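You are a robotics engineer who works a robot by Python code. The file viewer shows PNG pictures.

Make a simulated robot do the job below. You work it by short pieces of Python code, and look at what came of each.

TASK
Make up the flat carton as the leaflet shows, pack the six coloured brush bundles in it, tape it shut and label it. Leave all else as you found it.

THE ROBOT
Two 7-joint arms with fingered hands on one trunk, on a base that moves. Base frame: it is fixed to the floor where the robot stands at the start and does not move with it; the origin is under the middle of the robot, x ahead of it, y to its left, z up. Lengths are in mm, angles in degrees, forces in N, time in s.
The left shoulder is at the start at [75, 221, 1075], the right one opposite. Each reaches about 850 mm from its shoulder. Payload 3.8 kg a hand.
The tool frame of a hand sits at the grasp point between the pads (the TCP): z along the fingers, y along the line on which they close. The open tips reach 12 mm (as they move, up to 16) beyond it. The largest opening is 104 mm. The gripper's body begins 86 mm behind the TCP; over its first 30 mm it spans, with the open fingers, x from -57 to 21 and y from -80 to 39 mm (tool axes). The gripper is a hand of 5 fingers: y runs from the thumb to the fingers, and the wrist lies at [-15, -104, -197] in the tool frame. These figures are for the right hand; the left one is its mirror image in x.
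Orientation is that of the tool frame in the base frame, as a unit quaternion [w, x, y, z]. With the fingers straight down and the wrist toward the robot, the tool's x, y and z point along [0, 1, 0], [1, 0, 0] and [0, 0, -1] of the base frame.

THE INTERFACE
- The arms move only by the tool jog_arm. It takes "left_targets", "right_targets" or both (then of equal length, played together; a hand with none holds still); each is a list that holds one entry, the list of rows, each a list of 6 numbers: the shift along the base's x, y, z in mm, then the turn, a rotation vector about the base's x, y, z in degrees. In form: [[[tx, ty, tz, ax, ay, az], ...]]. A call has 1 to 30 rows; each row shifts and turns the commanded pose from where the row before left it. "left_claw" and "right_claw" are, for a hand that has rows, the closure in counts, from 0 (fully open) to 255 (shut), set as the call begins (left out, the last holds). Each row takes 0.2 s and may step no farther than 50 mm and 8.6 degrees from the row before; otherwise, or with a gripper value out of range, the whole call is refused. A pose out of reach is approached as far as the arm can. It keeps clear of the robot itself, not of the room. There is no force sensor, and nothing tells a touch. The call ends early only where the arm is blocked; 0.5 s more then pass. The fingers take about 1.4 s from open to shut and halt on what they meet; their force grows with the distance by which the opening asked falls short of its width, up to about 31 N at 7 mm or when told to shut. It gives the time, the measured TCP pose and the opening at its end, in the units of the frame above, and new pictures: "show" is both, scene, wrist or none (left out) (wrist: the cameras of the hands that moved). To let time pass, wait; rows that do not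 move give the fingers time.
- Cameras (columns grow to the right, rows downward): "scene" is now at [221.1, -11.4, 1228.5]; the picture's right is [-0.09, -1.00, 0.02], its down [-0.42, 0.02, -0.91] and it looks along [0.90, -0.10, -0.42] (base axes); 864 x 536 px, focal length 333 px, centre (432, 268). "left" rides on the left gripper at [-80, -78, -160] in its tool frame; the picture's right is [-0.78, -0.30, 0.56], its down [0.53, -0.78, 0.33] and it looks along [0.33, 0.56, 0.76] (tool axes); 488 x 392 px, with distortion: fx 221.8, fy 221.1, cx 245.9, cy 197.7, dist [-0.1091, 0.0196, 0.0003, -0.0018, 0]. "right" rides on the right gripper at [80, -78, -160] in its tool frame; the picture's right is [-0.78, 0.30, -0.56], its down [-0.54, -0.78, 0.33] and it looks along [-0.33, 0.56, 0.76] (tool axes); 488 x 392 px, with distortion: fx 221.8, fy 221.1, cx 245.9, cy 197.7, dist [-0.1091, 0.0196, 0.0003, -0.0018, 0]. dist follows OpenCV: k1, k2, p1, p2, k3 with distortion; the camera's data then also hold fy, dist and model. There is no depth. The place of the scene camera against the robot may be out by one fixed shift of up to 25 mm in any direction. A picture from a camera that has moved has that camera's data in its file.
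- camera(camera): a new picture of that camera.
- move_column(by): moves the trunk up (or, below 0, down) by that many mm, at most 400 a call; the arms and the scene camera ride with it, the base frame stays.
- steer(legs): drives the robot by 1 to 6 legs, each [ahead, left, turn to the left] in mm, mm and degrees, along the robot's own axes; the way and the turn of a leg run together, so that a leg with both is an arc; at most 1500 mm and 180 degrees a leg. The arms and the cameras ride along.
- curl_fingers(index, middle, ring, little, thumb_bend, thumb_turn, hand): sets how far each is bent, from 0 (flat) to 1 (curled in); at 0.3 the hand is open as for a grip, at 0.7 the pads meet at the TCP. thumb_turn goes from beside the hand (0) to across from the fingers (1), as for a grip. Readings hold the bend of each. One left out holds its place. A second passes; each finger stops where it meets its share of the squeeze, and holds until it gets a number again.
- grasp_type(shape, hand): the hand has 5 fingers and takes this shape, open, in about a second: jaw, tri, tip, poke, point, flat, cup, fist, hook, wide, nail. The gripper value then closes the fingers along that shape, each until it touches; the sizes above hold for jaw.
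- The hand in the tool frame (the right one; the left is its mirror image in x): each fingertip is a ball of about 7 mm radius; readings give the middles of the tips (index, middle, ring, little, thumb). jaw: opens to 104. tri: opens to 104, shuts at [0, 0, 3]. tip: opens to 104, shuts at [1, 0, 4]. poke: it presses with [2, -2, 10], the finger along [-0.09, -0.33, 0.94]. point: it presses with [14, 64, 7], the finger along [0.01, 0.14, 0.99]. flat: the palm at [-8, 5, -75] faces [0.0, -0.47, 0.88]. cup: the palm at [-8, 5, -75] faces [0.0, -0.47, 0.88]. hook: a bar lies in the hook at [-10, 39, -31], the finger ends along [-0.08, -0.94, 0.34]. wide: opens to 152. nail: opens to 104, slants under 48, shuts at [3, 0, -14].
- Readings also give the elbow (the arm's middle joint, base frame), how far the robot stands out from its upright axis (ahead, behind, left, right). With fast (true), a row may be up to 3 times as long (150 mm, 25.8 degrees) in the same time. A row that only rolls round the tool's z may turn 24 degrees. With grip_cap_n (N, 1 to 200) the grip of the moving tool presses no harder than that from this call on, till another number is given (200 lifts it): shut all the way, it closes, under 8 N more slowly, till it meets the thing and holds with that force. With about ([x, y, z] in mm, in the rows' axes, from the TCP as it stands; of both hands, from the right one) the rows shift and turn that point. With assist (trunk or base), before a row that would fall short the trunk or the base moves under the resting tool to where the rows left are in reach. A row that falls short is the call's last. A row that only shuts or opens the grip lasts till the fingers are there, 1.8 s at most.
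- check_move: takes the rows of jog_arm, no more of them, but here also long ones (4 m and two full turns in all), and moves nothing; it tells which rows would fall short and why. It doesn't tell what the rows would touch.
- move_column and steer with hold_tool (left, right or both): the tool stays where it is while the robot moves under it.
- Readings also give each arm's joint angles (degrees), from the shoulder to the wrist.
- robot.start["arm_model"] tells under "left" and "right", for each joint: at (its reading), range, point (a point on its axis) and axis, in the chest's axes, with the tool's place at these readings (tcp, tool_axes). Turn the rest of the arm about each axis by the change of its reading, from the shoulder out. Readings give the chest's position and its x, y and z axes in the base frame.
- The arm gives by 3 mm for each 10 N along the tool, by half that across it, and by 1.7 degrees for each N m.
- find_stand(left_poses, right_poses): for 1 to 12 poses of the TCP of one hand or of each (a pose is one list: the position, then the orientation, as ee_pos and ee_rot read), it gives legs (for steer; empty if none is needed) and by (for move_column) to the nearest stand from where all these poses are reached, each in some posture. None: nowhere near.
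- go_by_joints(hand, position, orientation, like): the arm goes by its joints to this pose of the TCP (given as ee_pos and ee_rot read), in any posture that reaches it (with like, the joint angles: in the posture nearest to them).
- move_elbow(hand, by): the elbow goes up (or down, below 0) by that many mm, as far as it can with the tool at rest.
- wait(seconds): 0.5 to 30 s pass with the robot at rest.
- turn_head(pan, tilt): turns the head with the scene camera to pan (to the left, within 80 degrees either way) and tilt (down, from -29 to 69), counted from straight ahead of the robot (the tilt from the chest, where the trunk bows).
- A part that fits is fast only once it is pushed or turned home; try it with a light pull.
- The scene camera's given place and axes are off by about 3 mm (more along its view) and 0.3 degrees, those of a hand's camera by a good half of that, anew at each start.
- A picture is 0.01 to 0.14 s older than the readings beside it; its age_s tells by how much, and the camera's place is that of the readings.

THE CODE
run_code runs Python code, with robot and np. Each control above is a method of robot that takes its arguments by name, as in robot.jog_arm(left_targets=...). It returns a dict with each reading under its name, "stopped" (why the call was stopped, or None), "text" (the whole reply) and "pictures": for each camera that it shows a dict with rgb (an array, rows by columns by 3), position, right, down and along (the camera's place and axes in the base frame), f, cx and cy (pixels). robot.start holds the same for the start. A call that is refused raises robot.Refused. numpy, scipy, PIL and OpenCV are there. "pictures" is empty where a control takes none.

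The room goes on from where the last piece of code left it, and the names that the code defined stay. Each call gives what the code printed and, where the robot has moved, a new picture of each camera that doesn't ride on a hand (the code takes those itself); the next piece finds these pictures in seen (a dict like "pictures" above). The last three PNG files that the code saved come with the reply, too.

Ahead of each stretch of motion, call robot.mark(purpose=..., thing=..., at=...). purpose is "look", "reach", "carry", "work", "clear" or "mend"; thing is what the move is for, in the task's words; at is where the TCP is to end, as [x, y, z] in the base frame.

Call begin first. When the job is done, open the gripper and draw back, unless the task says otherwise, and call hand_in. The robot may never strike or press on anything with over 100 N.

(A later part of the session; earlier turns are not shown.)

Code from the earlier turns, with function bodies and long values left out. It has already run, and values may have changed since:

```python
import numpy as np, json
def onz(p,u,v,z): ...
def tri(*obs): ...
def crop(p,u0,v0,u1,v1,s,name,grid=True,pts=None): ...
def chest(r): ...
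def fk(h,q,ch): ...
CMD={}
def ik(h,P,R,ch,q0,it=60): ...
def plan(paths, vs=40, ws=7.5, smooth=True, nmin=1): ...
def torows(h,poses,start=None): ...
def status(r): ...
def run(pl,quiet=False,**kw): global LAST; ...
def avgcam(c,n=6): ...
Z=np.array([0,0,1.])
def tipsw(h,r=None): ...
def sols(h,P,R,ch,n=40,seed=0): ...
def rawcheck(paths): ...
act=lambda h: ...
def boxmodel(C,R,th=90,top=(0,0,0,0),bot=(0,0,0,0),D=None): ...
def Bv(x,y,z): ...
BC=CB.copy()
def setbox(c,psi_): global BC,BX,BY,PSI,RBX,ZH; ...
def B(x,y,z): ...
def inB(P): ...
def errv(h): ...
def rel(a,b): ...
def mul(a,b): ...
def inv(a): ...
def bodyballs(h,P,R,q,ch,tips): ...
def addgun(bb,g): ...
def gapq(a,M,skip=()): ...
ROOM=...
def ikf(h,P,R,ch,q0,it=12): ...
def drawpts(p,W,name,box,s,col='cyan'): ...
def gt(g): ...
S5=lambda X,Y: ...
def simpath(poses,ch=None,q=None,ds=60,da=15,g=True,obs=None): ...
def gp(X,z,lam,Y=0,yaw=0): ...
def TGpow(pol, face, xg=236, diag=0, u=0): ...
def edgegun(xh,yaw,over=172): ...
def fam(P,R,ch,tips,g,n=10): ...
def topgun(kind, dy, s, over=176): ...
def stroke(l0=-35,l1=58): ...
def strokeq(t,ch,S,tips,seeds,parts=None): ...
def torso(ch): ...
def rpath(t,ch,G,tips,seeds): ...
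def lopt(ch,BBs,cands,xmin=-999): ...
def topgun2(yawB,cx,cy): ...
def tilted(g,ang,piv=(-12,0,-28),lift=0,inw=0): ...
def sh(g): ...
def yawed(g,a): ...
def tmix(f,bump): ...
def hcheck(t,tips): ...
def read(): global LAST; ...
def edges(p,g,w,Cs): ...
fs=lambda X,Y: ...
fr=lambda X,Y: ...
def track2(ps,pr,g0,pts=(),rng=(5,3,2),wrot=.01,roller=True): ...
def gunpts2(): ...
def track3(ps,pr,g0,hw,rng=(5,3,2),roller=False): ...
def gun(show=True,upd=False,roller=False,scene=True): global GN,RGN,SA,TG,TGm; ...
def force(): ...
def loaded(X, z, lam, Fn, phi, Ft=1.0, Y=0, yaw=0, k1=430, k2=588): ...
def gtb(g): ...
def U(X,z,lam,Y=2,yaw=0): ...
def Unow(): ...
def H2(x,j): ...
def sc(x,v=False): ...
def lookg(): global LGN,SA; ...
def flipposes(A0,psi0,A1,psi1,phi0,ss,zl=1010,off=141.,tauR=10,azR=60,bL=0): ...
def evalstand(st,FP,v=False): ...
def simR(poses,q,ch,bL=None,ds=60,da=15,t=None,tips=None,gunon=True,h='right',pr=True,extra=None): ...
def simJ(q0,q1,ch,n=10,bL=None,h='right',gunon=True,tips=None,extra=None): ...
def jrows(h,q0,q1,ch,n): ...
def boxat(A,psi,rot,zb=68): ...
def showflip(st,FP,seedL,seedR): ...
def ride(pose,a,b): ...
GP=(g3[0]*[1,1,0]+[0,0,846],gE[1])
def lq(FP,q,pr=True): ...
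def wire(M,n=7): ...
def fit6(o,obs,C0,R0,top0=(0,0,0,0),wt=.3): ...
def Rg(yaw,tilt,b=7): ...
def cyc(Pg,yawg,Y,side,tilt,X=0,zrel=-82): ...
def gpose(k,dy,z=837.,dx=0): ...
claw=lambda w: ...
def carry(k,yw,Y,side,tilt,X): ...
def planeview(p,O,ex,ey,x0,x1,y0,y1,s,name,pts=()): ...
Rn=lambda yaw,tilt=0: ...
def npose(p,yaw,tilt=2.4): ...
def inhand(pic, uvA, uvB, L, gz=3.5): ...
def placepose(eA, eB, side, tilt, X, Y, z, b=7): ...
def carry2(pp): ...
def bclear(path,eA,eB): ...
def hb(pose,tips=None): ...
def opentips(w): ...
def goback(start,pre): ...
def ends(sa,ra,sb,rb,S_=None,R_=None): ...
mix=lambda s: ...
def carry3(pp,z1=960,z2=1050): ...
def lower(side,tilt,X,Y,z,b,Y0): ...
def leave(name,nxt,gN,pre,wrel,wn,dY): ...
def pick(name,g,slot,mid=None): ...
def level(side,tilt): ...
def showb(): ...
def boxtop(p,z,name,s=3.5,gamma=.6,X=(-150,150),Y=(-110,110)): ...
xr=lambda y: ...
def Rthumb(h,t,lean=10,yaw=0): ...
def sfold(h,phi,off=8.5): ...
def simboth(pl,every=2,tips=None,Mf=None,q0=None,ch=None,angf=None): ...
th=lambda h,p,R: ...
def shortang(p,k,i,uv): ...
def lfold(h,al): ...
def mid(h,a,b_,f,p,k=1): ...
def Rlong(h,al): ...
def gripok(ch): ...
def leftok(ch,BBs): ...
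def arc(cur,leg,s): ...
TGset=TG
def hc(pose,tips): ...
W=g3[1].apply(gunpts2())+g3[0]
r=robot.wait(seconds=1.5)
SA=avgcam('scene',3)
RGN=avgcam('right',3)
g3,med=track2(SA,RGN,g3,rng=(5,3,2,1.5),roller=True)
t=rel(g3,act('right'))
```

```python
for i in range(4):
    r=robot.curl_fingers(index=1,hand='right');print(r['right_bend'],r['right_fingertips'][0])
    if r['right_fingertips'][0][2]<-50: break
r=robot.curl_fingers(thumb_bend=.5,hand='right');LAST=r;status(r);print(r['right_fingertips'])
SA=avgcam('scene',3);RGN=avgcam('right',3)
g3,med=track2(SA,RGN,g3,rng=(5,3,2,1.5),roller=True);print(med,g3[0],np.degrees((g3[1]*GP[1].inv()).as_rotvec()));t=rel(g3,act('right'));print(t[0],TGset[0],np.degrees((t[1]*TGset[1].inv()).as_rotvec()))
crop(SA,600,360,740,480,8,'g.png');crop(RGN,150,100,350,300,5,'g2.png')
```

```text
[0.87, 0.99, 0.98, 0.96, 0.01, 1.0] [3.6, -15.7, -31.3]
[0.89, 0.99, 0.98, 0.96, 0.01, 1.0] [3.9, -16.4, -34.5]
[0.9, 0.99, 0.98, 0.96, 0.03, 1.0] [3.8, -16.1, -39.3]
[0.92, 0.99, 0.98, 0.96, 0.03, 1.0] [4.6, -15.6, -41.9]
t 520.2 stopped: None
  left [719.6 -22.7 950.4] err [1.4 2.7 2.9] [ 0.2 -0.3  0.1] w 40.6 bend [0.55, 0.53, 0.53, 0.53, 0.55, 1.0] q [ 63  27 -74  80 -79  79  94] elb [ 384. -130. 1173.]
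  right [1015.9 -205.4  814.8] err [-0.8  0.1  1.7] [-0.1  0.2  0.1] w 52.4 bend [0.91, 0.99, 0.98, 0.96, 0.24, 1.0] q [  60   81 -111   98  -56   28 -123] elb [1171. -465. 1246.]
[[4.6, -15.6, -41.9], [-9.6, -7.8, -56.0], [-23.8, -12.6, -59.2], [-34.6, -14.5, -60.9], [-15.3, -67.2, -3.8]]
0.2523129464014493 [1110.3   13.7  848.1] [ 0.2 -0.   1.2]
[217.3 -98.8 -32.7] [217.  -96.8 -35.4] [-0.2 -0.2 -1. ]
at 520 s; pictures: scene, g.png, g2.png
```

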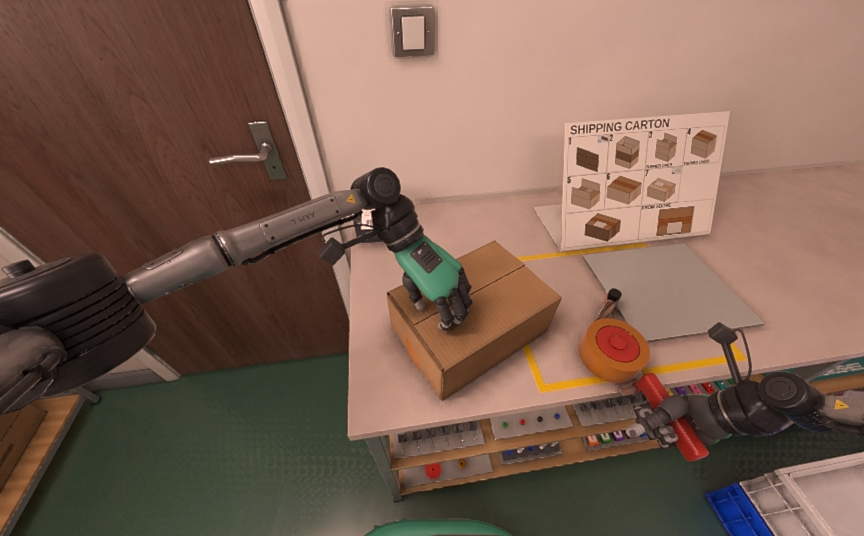

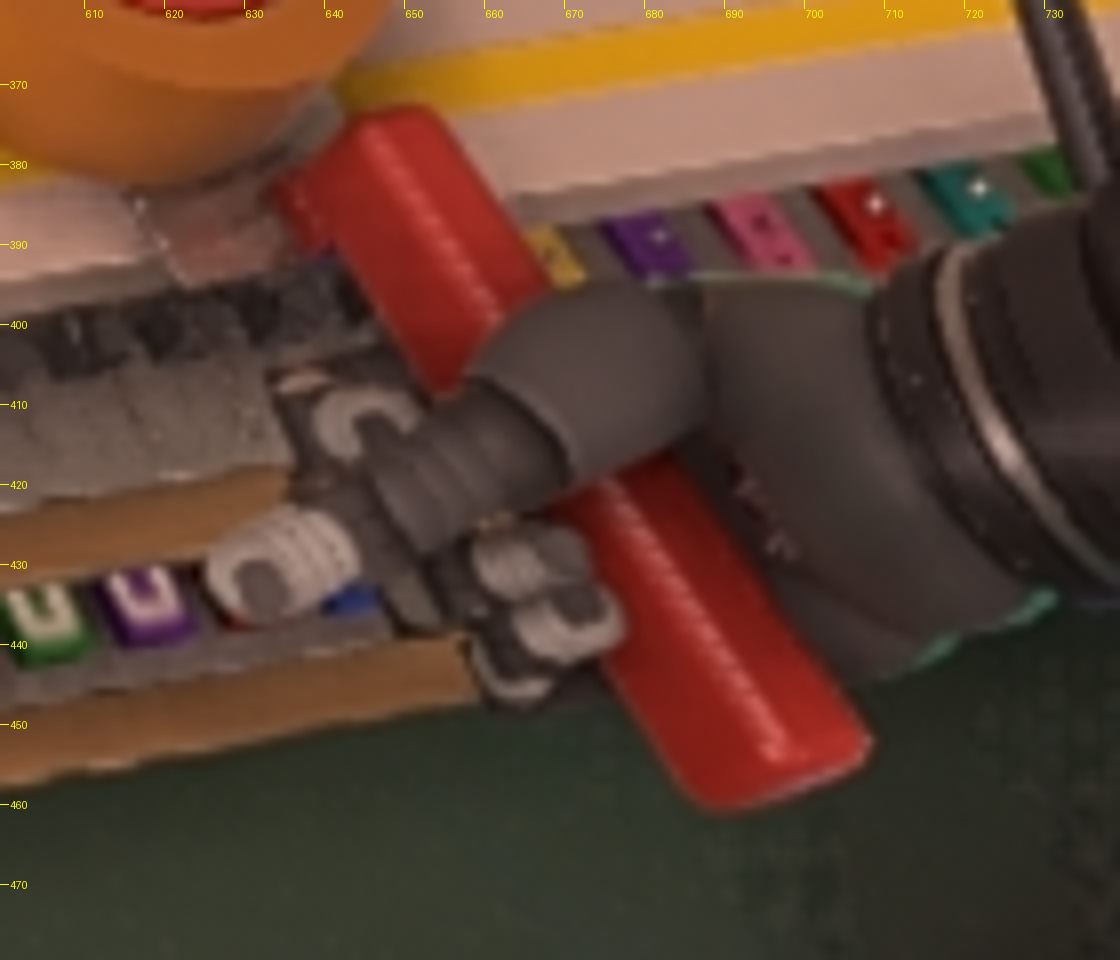

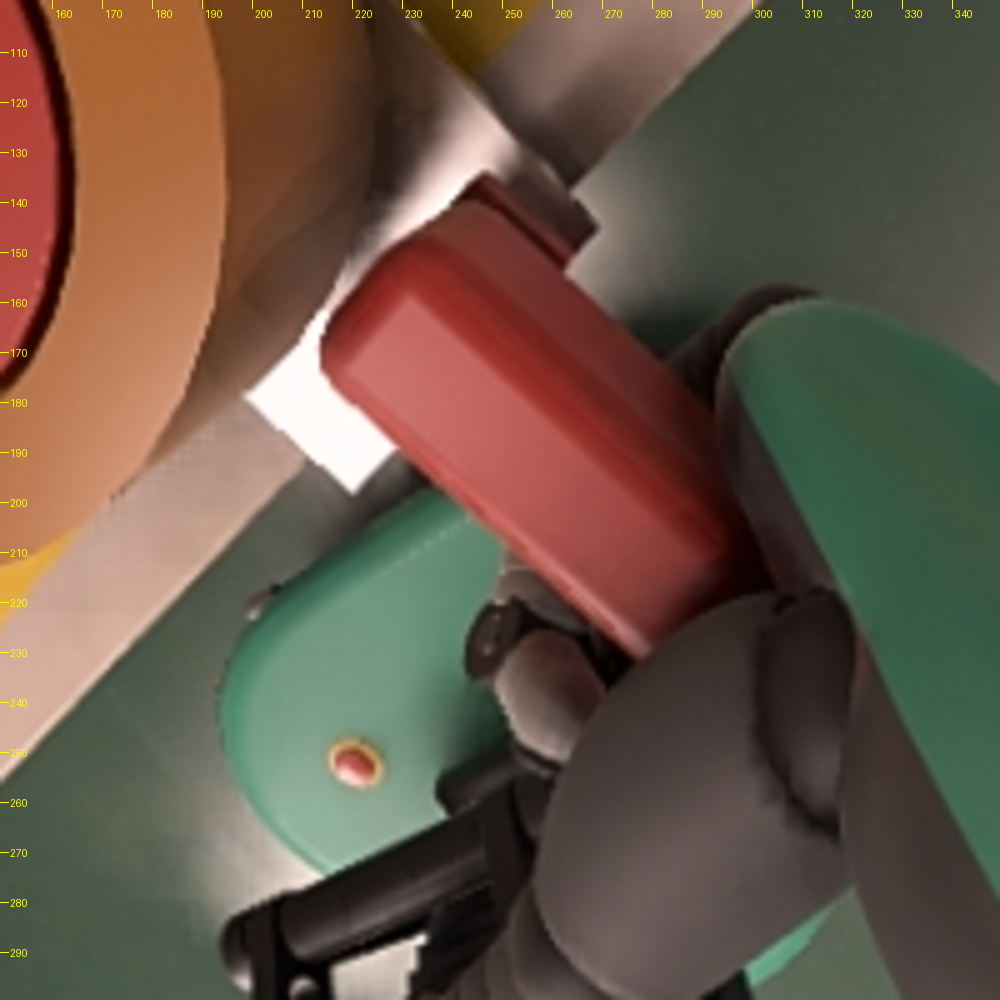

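```python
last=None
for i in range(7):
    r=robot.curl_fingers(index=1,hand='right');LAST=r;print(r['right_bend'],r['right_fingertips'][0])
    z_=r['right_fingertips'][0][2]
    if z_<-54 or (last is not None and i>1 and abs(z_-last)<.4): break
    last=z_
SA=avgcam('scene',3);RGN=avgcam('right',3)
g3,med=track2(SA,RGN,g3,rng=(5,3,2,1.5),roller=True);print(med,g3[0],np.degrees((g3[1]*GP[1].inv()).as_rotvec()));t=rel(g3,act('right'));print(t[0],TGset[0],np.degrees((t[1]*TGset[1].inv()).as_rotvec()))
TG=TGm=t;a=act('right');HT=a[1].inv().apply(g3[1].apply([238,-38,0])+g3[0]-a[0]);TGs=np.array(LAST['right_fingertips']);GN=g3
ch=chest(LAST);qn=np.array(LAST['right_joint angles'])
GS=gp(166,-40,-44)
for g in (GS,gp(143,-50,-47)):
    s_=sols('right',*gt(g),ch,40);print(s_[::max(1,len(s_)//12)].round().astype(int))
```

```text
[0.93, 0.99, 0.98, 0.96, 0.25, 1.0] [4.0, -13.2, -45.3]
[0.95, 1.0, 0.98, 0.96, 0.24, 1.0] [4.0, -13.5, -48.8]
[0.96, 0.99, 0.98, 0.96, 0.24, 1.0] [5.2, -10.5, -52.1]
[0.99, 0.99, 0.98, 0.96, 0.23, 1.0] [3.9, -6.9, -55.1]
0.2541154851457198 [1111.4   13.5  848.5] [ 0.3 -0.1  0.9]
[217.6 -99.1 -32.6] [217.  -96.8 -35.4] [-0.1 -0.4 -0.7]
[[  54   16   12   34   55  -50 -120 1007 -252 1149]
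 [  53   20   -1   34   66  -47 -117 1020 -259 1150]
 [  54   20   -2   34   67  -46 -117 1021 -259 1151]
 [  54   25  -17   34   81  -42 -115 1035 -265 1157]
 [  58    7   41   34   29  -56 -128  981 -233 1157]
 [  55   26  -19   34  -97   42   65 1037 -266 1158]
 [  61    5   52   34 -160   57   49  973 -227 1164]
 [  61    4   54   34 -162   57   48  972 -225 1166]
 [  58   31  -41   34  -77   36   64 1054 -270 1172]
 [  62   34  -57   34  119  -32 -118 1063 -270 1185]
 [  66   36  -70   34  -47   30   58 1067 -269 1196]
 [  67   36  -72   34  -45   29   58 1068 -269 1198]
 [  73    1   91   34  -13  -58 -144  963 -206 1202]
 [  74   37  -94   34  -18   27   48 1071 -263 1218]
 [  82   34 -122   34 -162  -27 -146 1066 -252 1240]]
[[  51   14   13   36   54  -51 -118  999 -257 1134]
 [  50   18    3   36   64  -48 -115 1011 -264 1135]
 [  51   24  -15   36   79  -43 -113 1030 -272 1142]
 [  51   24  -16   36   81  -42 -113 1032 -272 1143]
 [  51   25  -19   36   83  -41 -113 1034 -273 1144]
 [  52   26  -22   36   86  -40 -113 1037 -274 1147]
 [  53   29  -31   36   94  -38 -113 1045 -276 1153]
 [  54   30  -37   36  100  -36 -113 1050 -277 1158]
 [  56   32  -45   36  -72   34   66 1056 -277 1165]
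 [  67   -1   79   36   -1  -59 -139  952 -213 1178]
 [  64   36  -71   36  -45   29   59 1068 -274 1188]
 [  70   37  -88   36  -24   26   52 1072 -270 1204]
 [  78    0  111   36  -28  -57 -150  957 -200 1216]
 [  80   35 -119   36 -162  -26 -146 1068 -256 1232]
 [  87    7  145   36  123   50   20  984 -201 1249]]
at 524 s; pictures: scene
```

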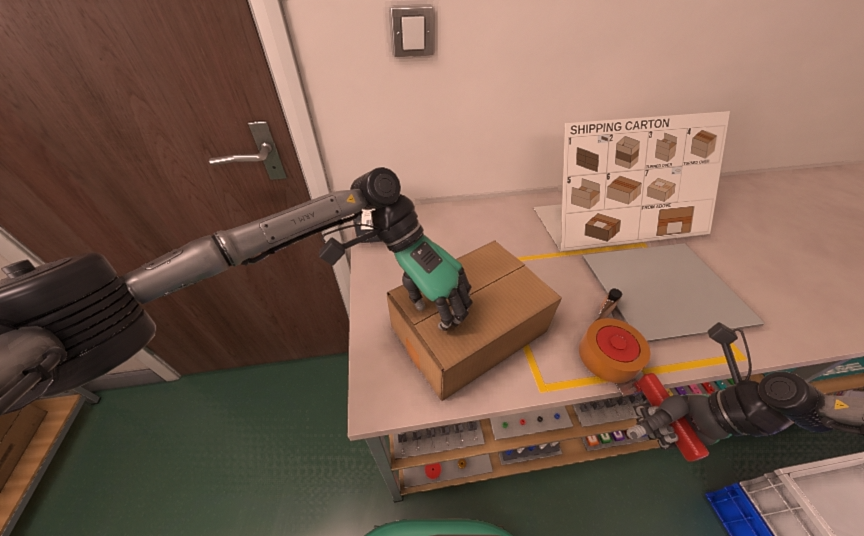

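```python
SA=avgcam('scene',8);LGN=avgcam('left',5)
crop(SA,375,225,575,410,6,'c.png');crop(LGN,200,130,380,380,4.5,'l.png')
qg=[62,34,-57,40,119,-32,-118]
GU=gp(185,40,-30);q1,e=ik('right',*gt(GU),ch,qg);print(q1.round(),e)
Pn,Rn_=CMD['right'];up1=(Pn+[0,0,70],Rn_);q0,e=ikf('right',*up1,ch,qn,30);print(q0.round())
bL=bodyballs('left',*act('left'),LAST['left_joint angles'],ch,None)
simJ(q0,q1,ch,12,bL,tips=TGs)
```

```text
[ 69.  50. -65.  65.  87. -26. -82.] 0.008710007553403381
[  68.   91. -110.  109.  -67.   36. -112.]
[1017. -205.  883.] [1113.   13.  917.] [  68   91 -110  109  -67   36 -112] (69, 'roll', 'w0') (39, 'roller', 'tray') 231 271 
[1019. -134.  916.] [1164.   56.  950.] [  68   88 -107  105  -54   31 -109] (66, 'roll', 'w0') (65, 'roll', 'tray') 238 309 
[1029.  -66.  954.] [1215.   85.  977.] [  68   84 -103  101  -41   26 -107] (109, 'roll', 'w0') (82, 'plate', 'tray') 224 309 
[1046.   -5.  995.] [1263.  102.  993.] [  68   81  -99   98  -28   20 -104] (124, 'f2', 'w0') (108, 'plate', 'tray') 242 309 
[1070.   48. 1035.] [1301.  108.  996.] [  68   77  -95   94  -16   15 -102] (123, 'f3', 'w0') (116, 'roller', 'tray') 269 308 
[1098.   91. 1071.] [1324.  107.  988.] [ 69  74 -91  90  -3  10 -99] (149, 'f3', 'w0') (109, 'roller', 'tray') 282 307 
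[1128.  124. 1099.] [1330.  101.  969.] [ 69  70 -88  87  10   5 -97] (187, 'palm', 'w0') (92, 'roller', 'tray') 306 306 
[1155.  149. 1117.] [1314.   95.  944.] [ 69  67 -84  83  23   0 -94] (220, 'palm', 't1') (69, 'roller', 'tray') 331 304 
[1175.  167. 1126.] [1275.   90.  920.] [ 69  64 -80  80  36  -5 -92] (242, 'cuff', 'w0') (46, 'roller', 'tray') 347 302 
[1185.  180. 1125.] [1216.   88.  904.] [ 69  60 -76  76  48 -10 -89] (247, 'roll', 't1') (32, 'roller', 'tray') 352 299 
[1182.  190. 1119.] [1140.   90.  904.] [ 69  57 -72  72  61 -16 -87] (190, 'roller', 'w1') (33, 'roller', 'tray') 356 297 
[1165.  199. 1112.] [1056.   93.  924.] [ 69  53 -69  69  74 -21 -85] (115, 'roller', 't1') (76, 'blade', 'leafside') 289 294 
[1135.  207. 1108.] [971.  96. 970.] [ 69  50 -65  65  87 -26 -82] (53, 'roller', 't1') (87, 'roll', 'leafside') 210 290
at 524 s; pictures: c.png, l.png
```

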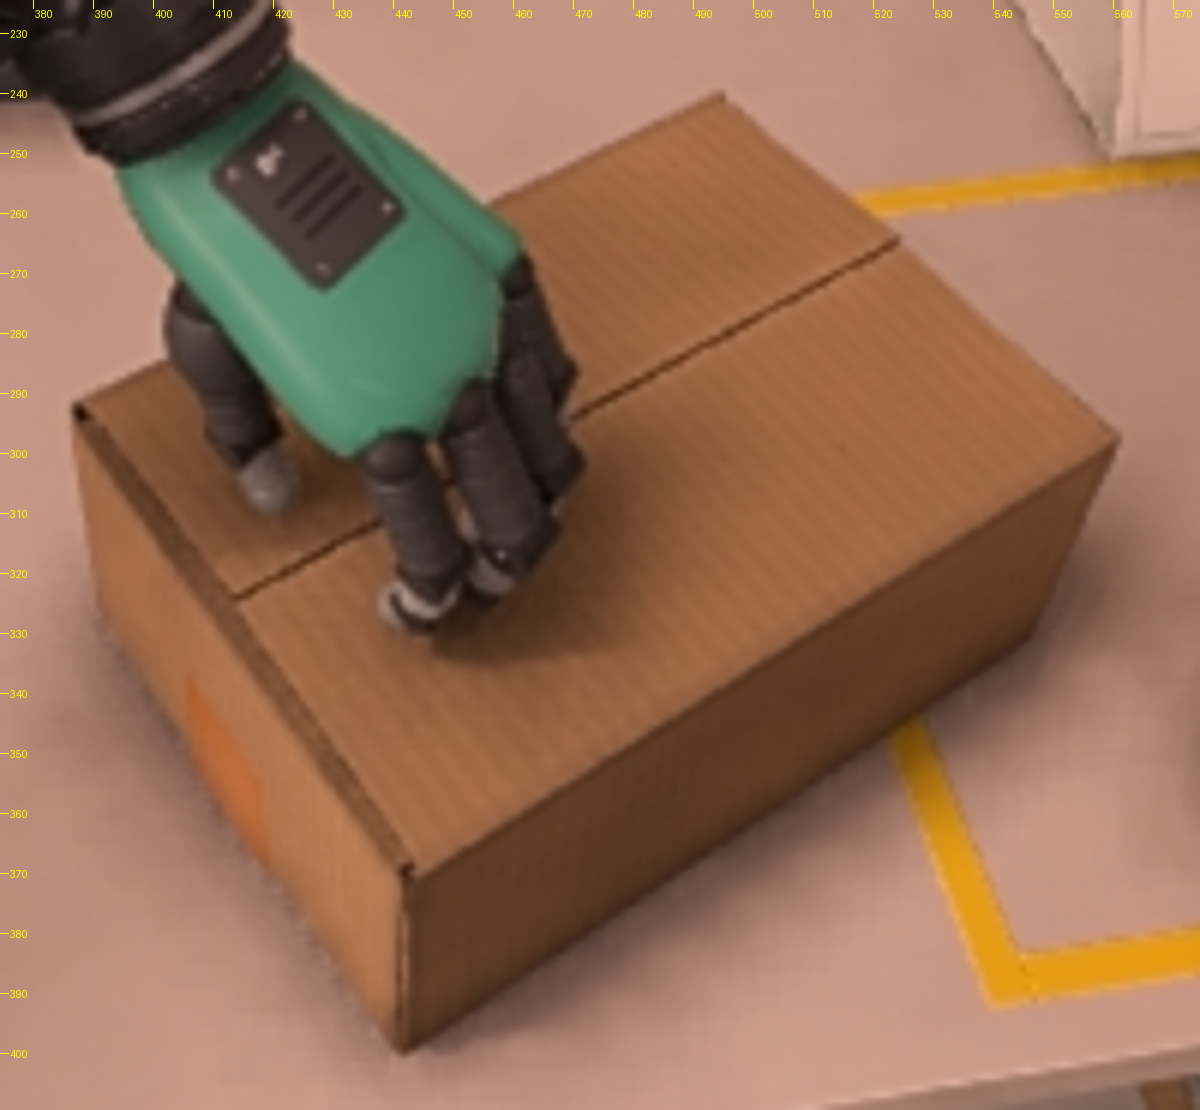

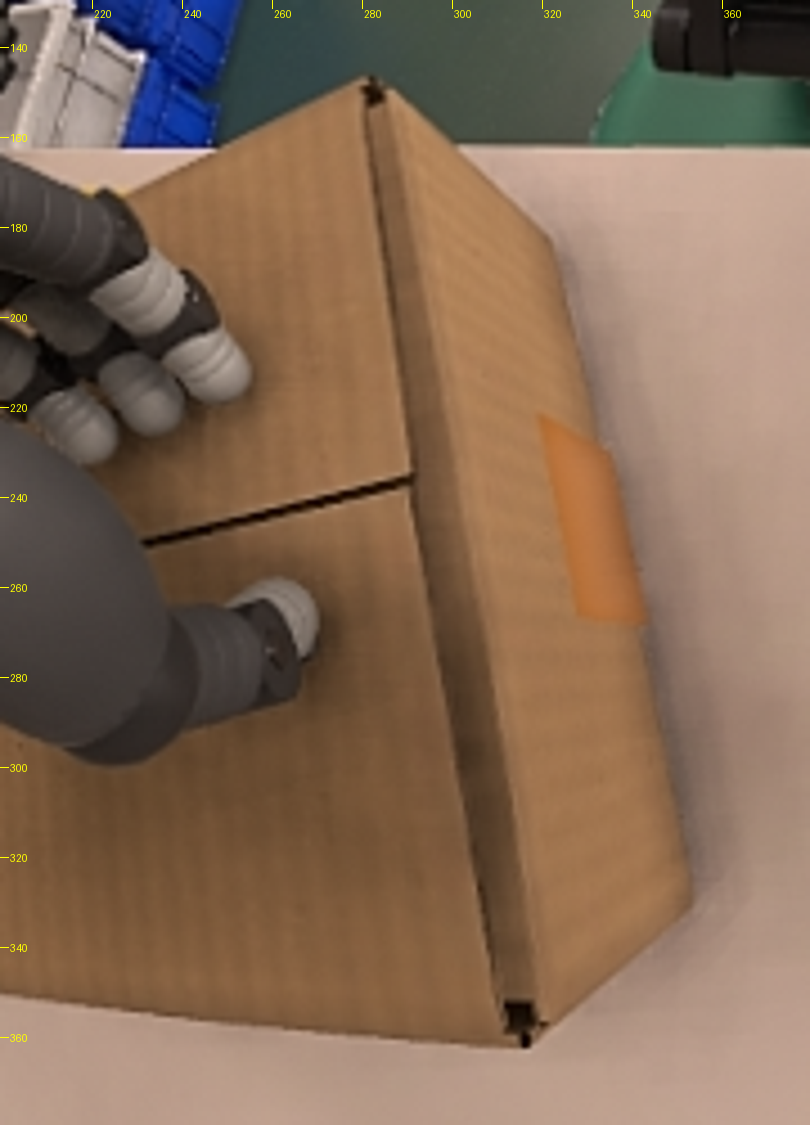

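```python
for nm,s_,l_ in [('seam L',(413.8,324.3),(291,236)),('near L top',(442.2,369.5),(282.5,150)),('far L top',(387.7,292.8),(315,355)),('near L bot',(441.7,400),(322,182.5))]:
    X_,rr=tri((SA,*s_),(LGN,*l_));print(nm,inB(X_).round(1),rr)
for uv in [(413.8,324.3),(470,293.8),(524.3,264.2),(561,297),(495,239.7)]: print(uv,inB(onz(SA,*uv,ZH+5.5)).round(1))
JR=jrows('right',q0,q1,ch,20);JR=[(P+Z*28*np.sin(np.pi*(i+1)/20)**1,R) for i,(P,R) in enumerate(JR)]
tail=[gt(gp(*s)) for s in [(166,-40,-44),(143,-50,-47),(140,5,-42),(100,13,4),(-118,13,9),(-156,-2,54),(-146,-54,55.5),(-148,-54,38)]]
print(rawcheck({'right':[up1]+JR+tail}))
```

```text
seam L [[-127.1    1.3   11.8]] [0.1, 0.1]
near L top [[-132.9  -87.3    3.9]] [0.4, 0.4]
far L top [[-127.3   88.5    7. ]] [0.2, 0.2]
near L bot [[-134.3  -90.7 -104.8]] [0.4, 0.4]
(413.8, 324.3) [[-124.8    5.1    5.5]]
(470, 293.8) [[-5.2  1.6  5.5]]
(524.3, 264.2) [[130.4  -2.1   5.5]]
(561, 297) [[124.4 -98.5   5.5]]
(495, 239.7) [[132.4  85.    5.5]]
every row is in reach
at 524 s; pictures: scene
```

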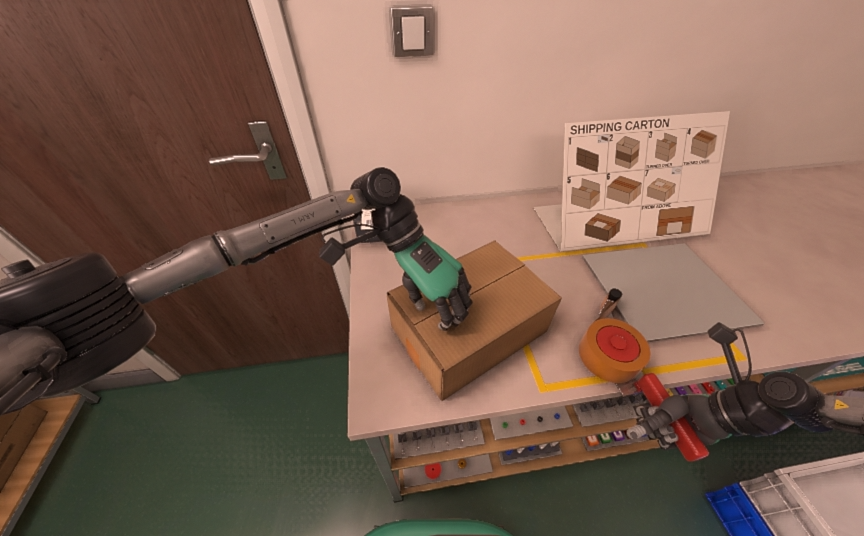

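```python
setbox(BC+Bv(-.8,-3,2),23.1);Mc=boxmodel(BC,RBX,90,top=(90,91,90,91),bot=None)
GU=gp(180,30,-32);q1,e=ik('right',*gt(GU),ch,qg)
JR=jrows('right',q0,q1,ch,20);JR=[(P+Z*30*np.sin(np.pi*(i+1)/20),R) for i,(P,R) in enumerate(JR)]
pl=plan({'right':[(Pn+[0,0,14],Rn_),(Pn+[0,0,50],Rn_)]+JR},vs=[8,20]+[36]*20,ws=6.5)
N=len(pl['right']);Pl,Rl=CMD['left'];pl['left']=[(Pl-Z*7*min(1,(i+1)/5),Rl) for i in range(N)]
print(N,min(gapq(addgun(bodyballs('right',*p_,qn,ch,TGs),mul(p_,inv(TG))),{**ROOM,**Mc})[0] for p_ in pl['right'][6:]))
robot.mark(purpose='carry',thing='tape gun',at=gt(GU)[0].round().tolist())
r=run({h:pl[h][:5] for h in pl});gun(show=False,roller=True)
if not r['stopped'] and np.degrees((TGm[1]*TG[1].inv()).magnitude())<8:
    r=run({h:pl[h][5:] for h in pl});gun(roller=True)
print(inB(tipsw('left')).round(1).tolist())
```

```text
35 38
t 525.7 stopped: None
  left [720.4 -23.8 947.3] err [2.2 1.6 6.8] [-0.1 -0.4 -0.1] w 40.8 bend [0.56, 0.53, 0.53, 0.53, 0.55, 1.0] q [ 63  27 -74  79 -79  79  94] elb [ 384. -131. 1173.]
  right [1016.7 -171.   901.7] err [ 0.  -0.   1.4] [-0.7  0.5  0. ] w 67.9 bend [0.99, 1.0, 0.98, 0.96, 0.23, 1.0] q [  65   90 -105  107  -60   34 -110] elb [1171. -503. 1276.]
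gun med 0.27 TG [218.2 -98.4 -32. ] drot vs TG [-2.   1.3  0.6]
 roller in B [ 316.2 -113.4   -0.4] cmd [ 315.4 -113.9    4.1] lean 90.6 axis dX 1.7 dZ 87.8 deg bend [0.99, 1.0, 0.98, 0.96, 0.23, 1.0]
t 533.8 stopped: None
  left [720.4 -23.3 947.3] err [2.2 2.1 6.8] [-0.1 -0.4 -0. ] w 40.8 bend [0.56, 0.53, 0.53, 0.53, 0.55, 1.0] q [ 63  27 -74  79 -79  79  94] elb [ 383. -130. 1171.]
  right [1140.   193.5 1095.8] err [-0.1 -0.5  2.2] [-0.1 -0.1  0.1] w 67.1 bend [0.99, 0.99, 0.98, 0.96, 0.29, 1.0] q [ 114   44 -145   69   51    9    2] elb [1102. -292. 1355.]
gun med 0.43 TG [217.6 -97.  -31.4] drot vs TG [-4.1 -0.   1. ]
 roller in B [181.5  -7.   33.2] cmd [180.  -0.  30.] lean -32.9 axis dX 3.6 dZ -2.1 deg bend [0.99, 0.99, 0.98, 0.96, 0.29, 1.0]
[[-90.2, -29.1, 12.2], [-72.7, -26.9, 11.6], [-57.8, -23.8, 17.2], [-43.3, -21.0, 31.2], [-99.7, 23.2, 12.9]]
at 534 s; pictures: scene, g.png, g2.png
```

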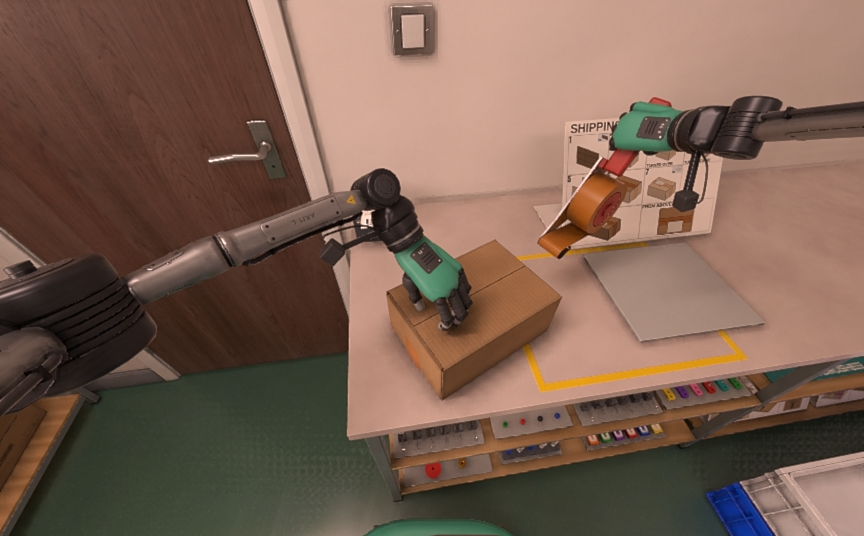

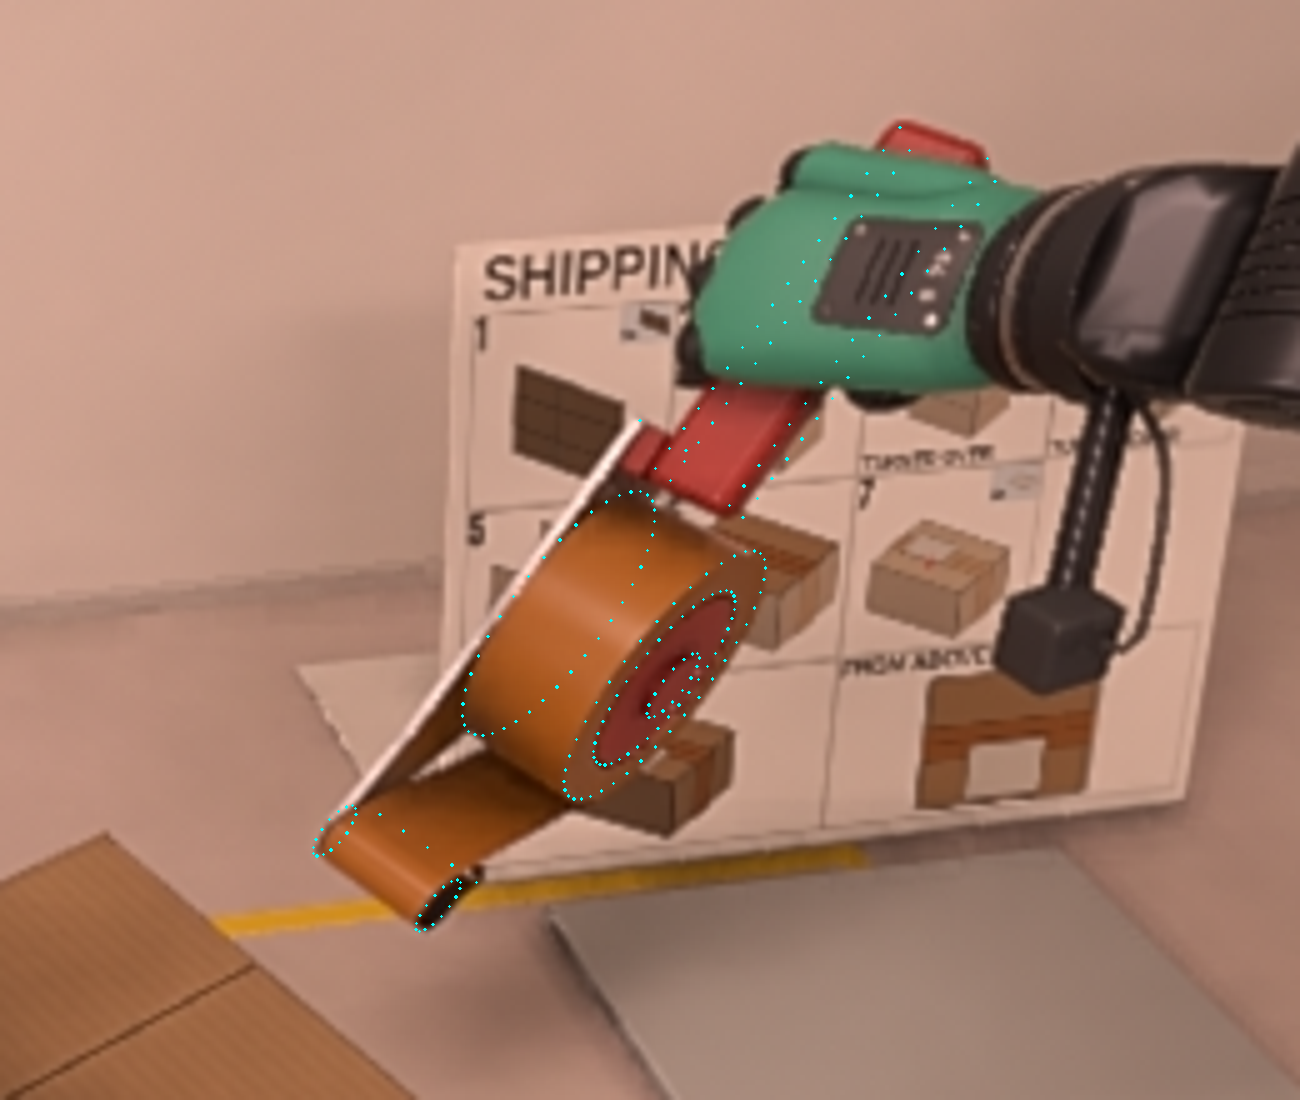

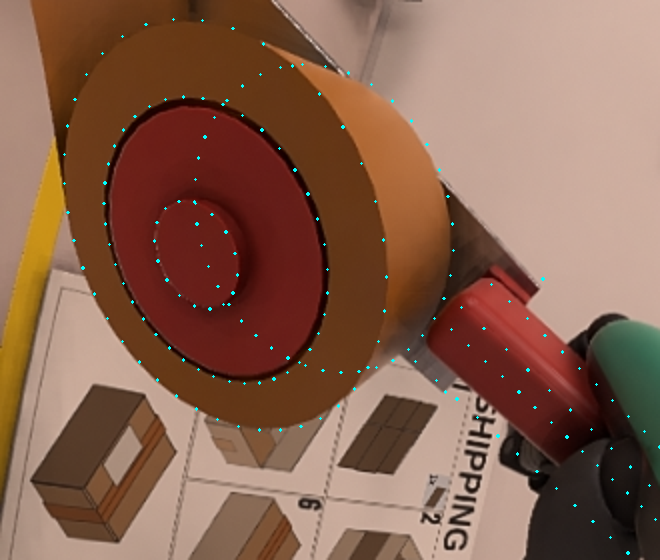

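```python
TG=TGm;a=act('right');HT=a[1].inv().apply(GN[1].apply([238,-38,0])+GN[0]-a[0])
SK=[(166,-20,-42),(156,-52,-46),(138,-52,-47),(137,-20,-45),(137,5,-42),(128,14,-25),(110,8,-5),(80,6.5,5),(25,6.4,6),(-40,6.4,7),(-118,6.4,9),(-135,18,25),(-153,14,43),(-156,-2,54),(-140,-9,57),(-140,-54,57),(-143,-54,38),(-182,-56,36)]
rows=[gt(gp(*s)) for s in SK]
rr=robot.check_move(right_targets=[torows('right',rows)]);print(rr['text'][:1500]);print([k for k in rr if 'joint' in k or 'elbow' in k])
q=np.array(LAST['right_joint angles']);ch=chest(LAST)
for p_,s in zip(rows,SK):
    q,e=ikf('right',*p_,ch,q,60);print(s,q.round(),round(e,1),fk('right',q,ch)[2][3].round())
```

```text
right hand would fall short: row 14 (row 14: the arm would meet the other arm; short by 33.0 mm and 7.0 degrees; another posture of the arm reaches the last pose; with assist the robot looks for a place from which the rows are in reach)
right fingertips at the last pose, as now bent (base frame): [[554.0, -89.0, 1081.0], [544.0, -90.0, 1094.0], [536.0, -95.0, 1107.0], [529.0, -98.0, 1114.0], [594.0, -96.0, 1153.0]]
[]
(166, -20, -42) [ 101.   38. -144.   56.   48.   14.   16.] 0.1 [1088. -262. 1307.]
(156, -52, -46) [  92.   34. -143.   47.   49.   19.   19.] 0.3 [1074. -250. 1273.]
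(138, -52, -47) [  93.   36. -141.   52.   50.   16.   15.] 0.0 [1081. -256. 1277.]
(137, -20, -45) [ 101.   40. -142.   61.   49.   12.   14.] 0.2 [1093. -268. 1307.]
(137, 5, -42) [ 107.   42. -142.   68.   48.    6.   12.] 0.1 [1102. -281. 1330.]
(128, 14, -25) [  98.   57. -111.   90.   28.  -23.   -1.] 0.1 [1139. -330. 1302.]
(110, 8, -5) [  93.   56. -105.  109.    6.  -48.   -0.] 0.0 [1137. -325. 1291.]
(80, 6.5, 5) [  93.   50. -106.  117.   -1.  -64.   -2.] 0.2 [1120. -299. 1289.]
(25, 6.4, 6) [  92.   43. -105.  120.   -1.  -75.   -2.] 0.1 [1098. -272. 1286.]
(-40, 6.4, 7) [  90.   33. -105.  122.   -0.  -87.   -2.] 0.1 [1059. -237. 1280.]
(-118, 6.4, 9) [  88.   17. -103.  119.    0. -100.   -3.] 0.2 [ 991. -199. 1270.]
(-135, 18, 25) [ 121.  -16. -124.  111.   33. -104.   19.] 0.0 [ 822. -210. 1413.]
(-153, 14, 43) [ 104.  -16. -119.  106.   10. -104.  -11.] 54.5 [ 825. -186. 1337.]
(-156, -2, 54) [  50.  -16. -105.   83.  -54. -103.  -53.] 0.0 [ 810. -255. 1106.]
(-140, -9, 57) [  50.  -15. -107.   81.  -55. -102.  -52.] 0.3 [ 816. -255. 1103.]
(-140, -54, 57) [  46.  -16. -110.   73.  -57. -101.  -46.] 0.0 [ 807. -270. 1091.]
(-143, -54, 38) [  49.   -5.  -99.   93.  -50. -101.  -41.] 0.0 [ 866. -254. 1094.]
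(-182, -56, 36) [  47.  -10.  -99.   89.  -50. -102.  -40.] 0.0 [ 837. -260. 1092.]
at 534 s; pictures: scene
```

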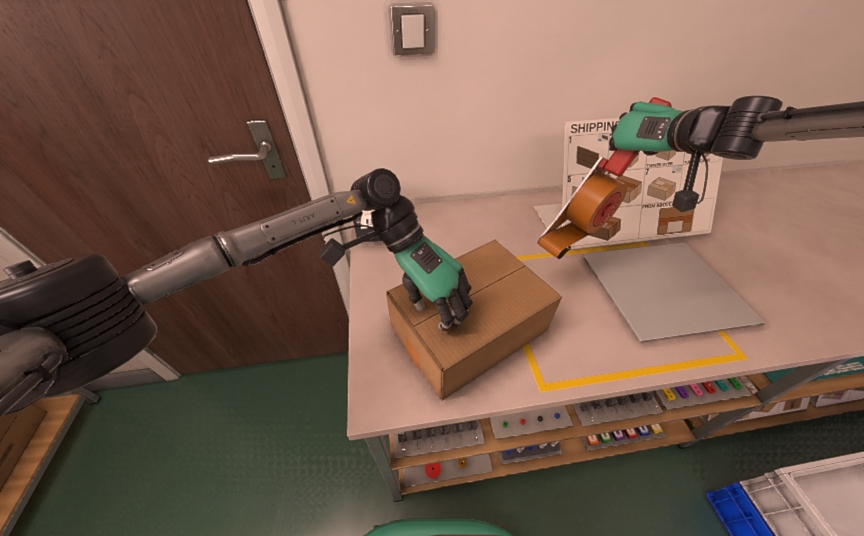

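```python
bias=errv('right').copy();Rbias=a[1]*CMD['right'][1].inv()
path=[U(168,-18,-42,0),U(154,-55,-47,0)]
simpath([GN]+[mul(p,inv(TG)) for p in path],ds=30)
robot.mark(purpose='carry',thing='tape gun',at=path[-1][0].round().tolist())
r=run(plan({'right':path},vs=[22,12],ws=4));gun(roller=True)
LGN=avgcam('left',2)
Wb=np.array([B(133.5,y,z) for y in np.linspace(-93.5,93.5,12) for z in (2,-110)]+[B(x,0,5) for x in np.linspace(-126,126,12)])
drawpts(RGN,np.vstack([GN[1].apply(gunpts2())+GN[0],Wb]),'g2.png',(0,0,488,392),2.4)
```

```text
[182.  -7.  33.] [ 113.   44. -144.   69.   49.    8.    3.] 0.1 (46, 'roller', 't1') 83 205 (292, 'fore', 'torso')
[175.  -3.   7.] [ 107.   41. -144.   63.   49.   11.    9.] 0.2 (29, 'roller', 't1') 55 201 (288, 'fore', 'torso')
[168.   1. -20.] [ 100.   38. -144.   55.   47.   14.   16.] 0.2 (23, 'roller', 'w1') 36 199 (282, 'fore', 'torso')
[161.   1. -38.] [  96.   36. -144.   50.   48.   17.   18.] 0.0 (16, 'roller', 'w1') 32 197 (279, 'fore', 'torso')
[154.   1. -57.] [  90.   33. -144.   44.   49.   21.   21.] 0.1 (9, 'roller', 'w1') 32 197 (274, 'fore', 'torso')
t 536.2 stopped: None
  left [720.4 -23.6 947.2] err [2.2 1.8 6.7] [-0.1 -0.5 -0. ] w 40.8 bend [0.56, 0.53, 0.53, 0.53, 0.55, 1.0] q [ 63  27 -74  79 -79  79  94] elb [ 382. -133. 1173.]
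  right [1141.7  192.8  953.5] err [ 1.1 -0.6  1.8] [ 0.3 -0.2 -0.3] w 67.1 bend [0.99, 1.0, 0.98, 0.96, 0.29, 1.0] q [  86   37 -129   45   28   18   30] elb [1077. -261. 1250.]
gun med 0.37 TG [220.  -95.8 -31.8] drot vs TG [0.8 0.  1.4]
 roller in B [152.1   2.5 -53.4] cmd [154.1   1.  -56.9] lean -48.1 axis dX -0.9 dZ 0.3 deg bend [0.99, 1.0, 0.98, 0.96, 0.29, 1.0]
at 536 s; pictures: scene, g.png, g2.png
```

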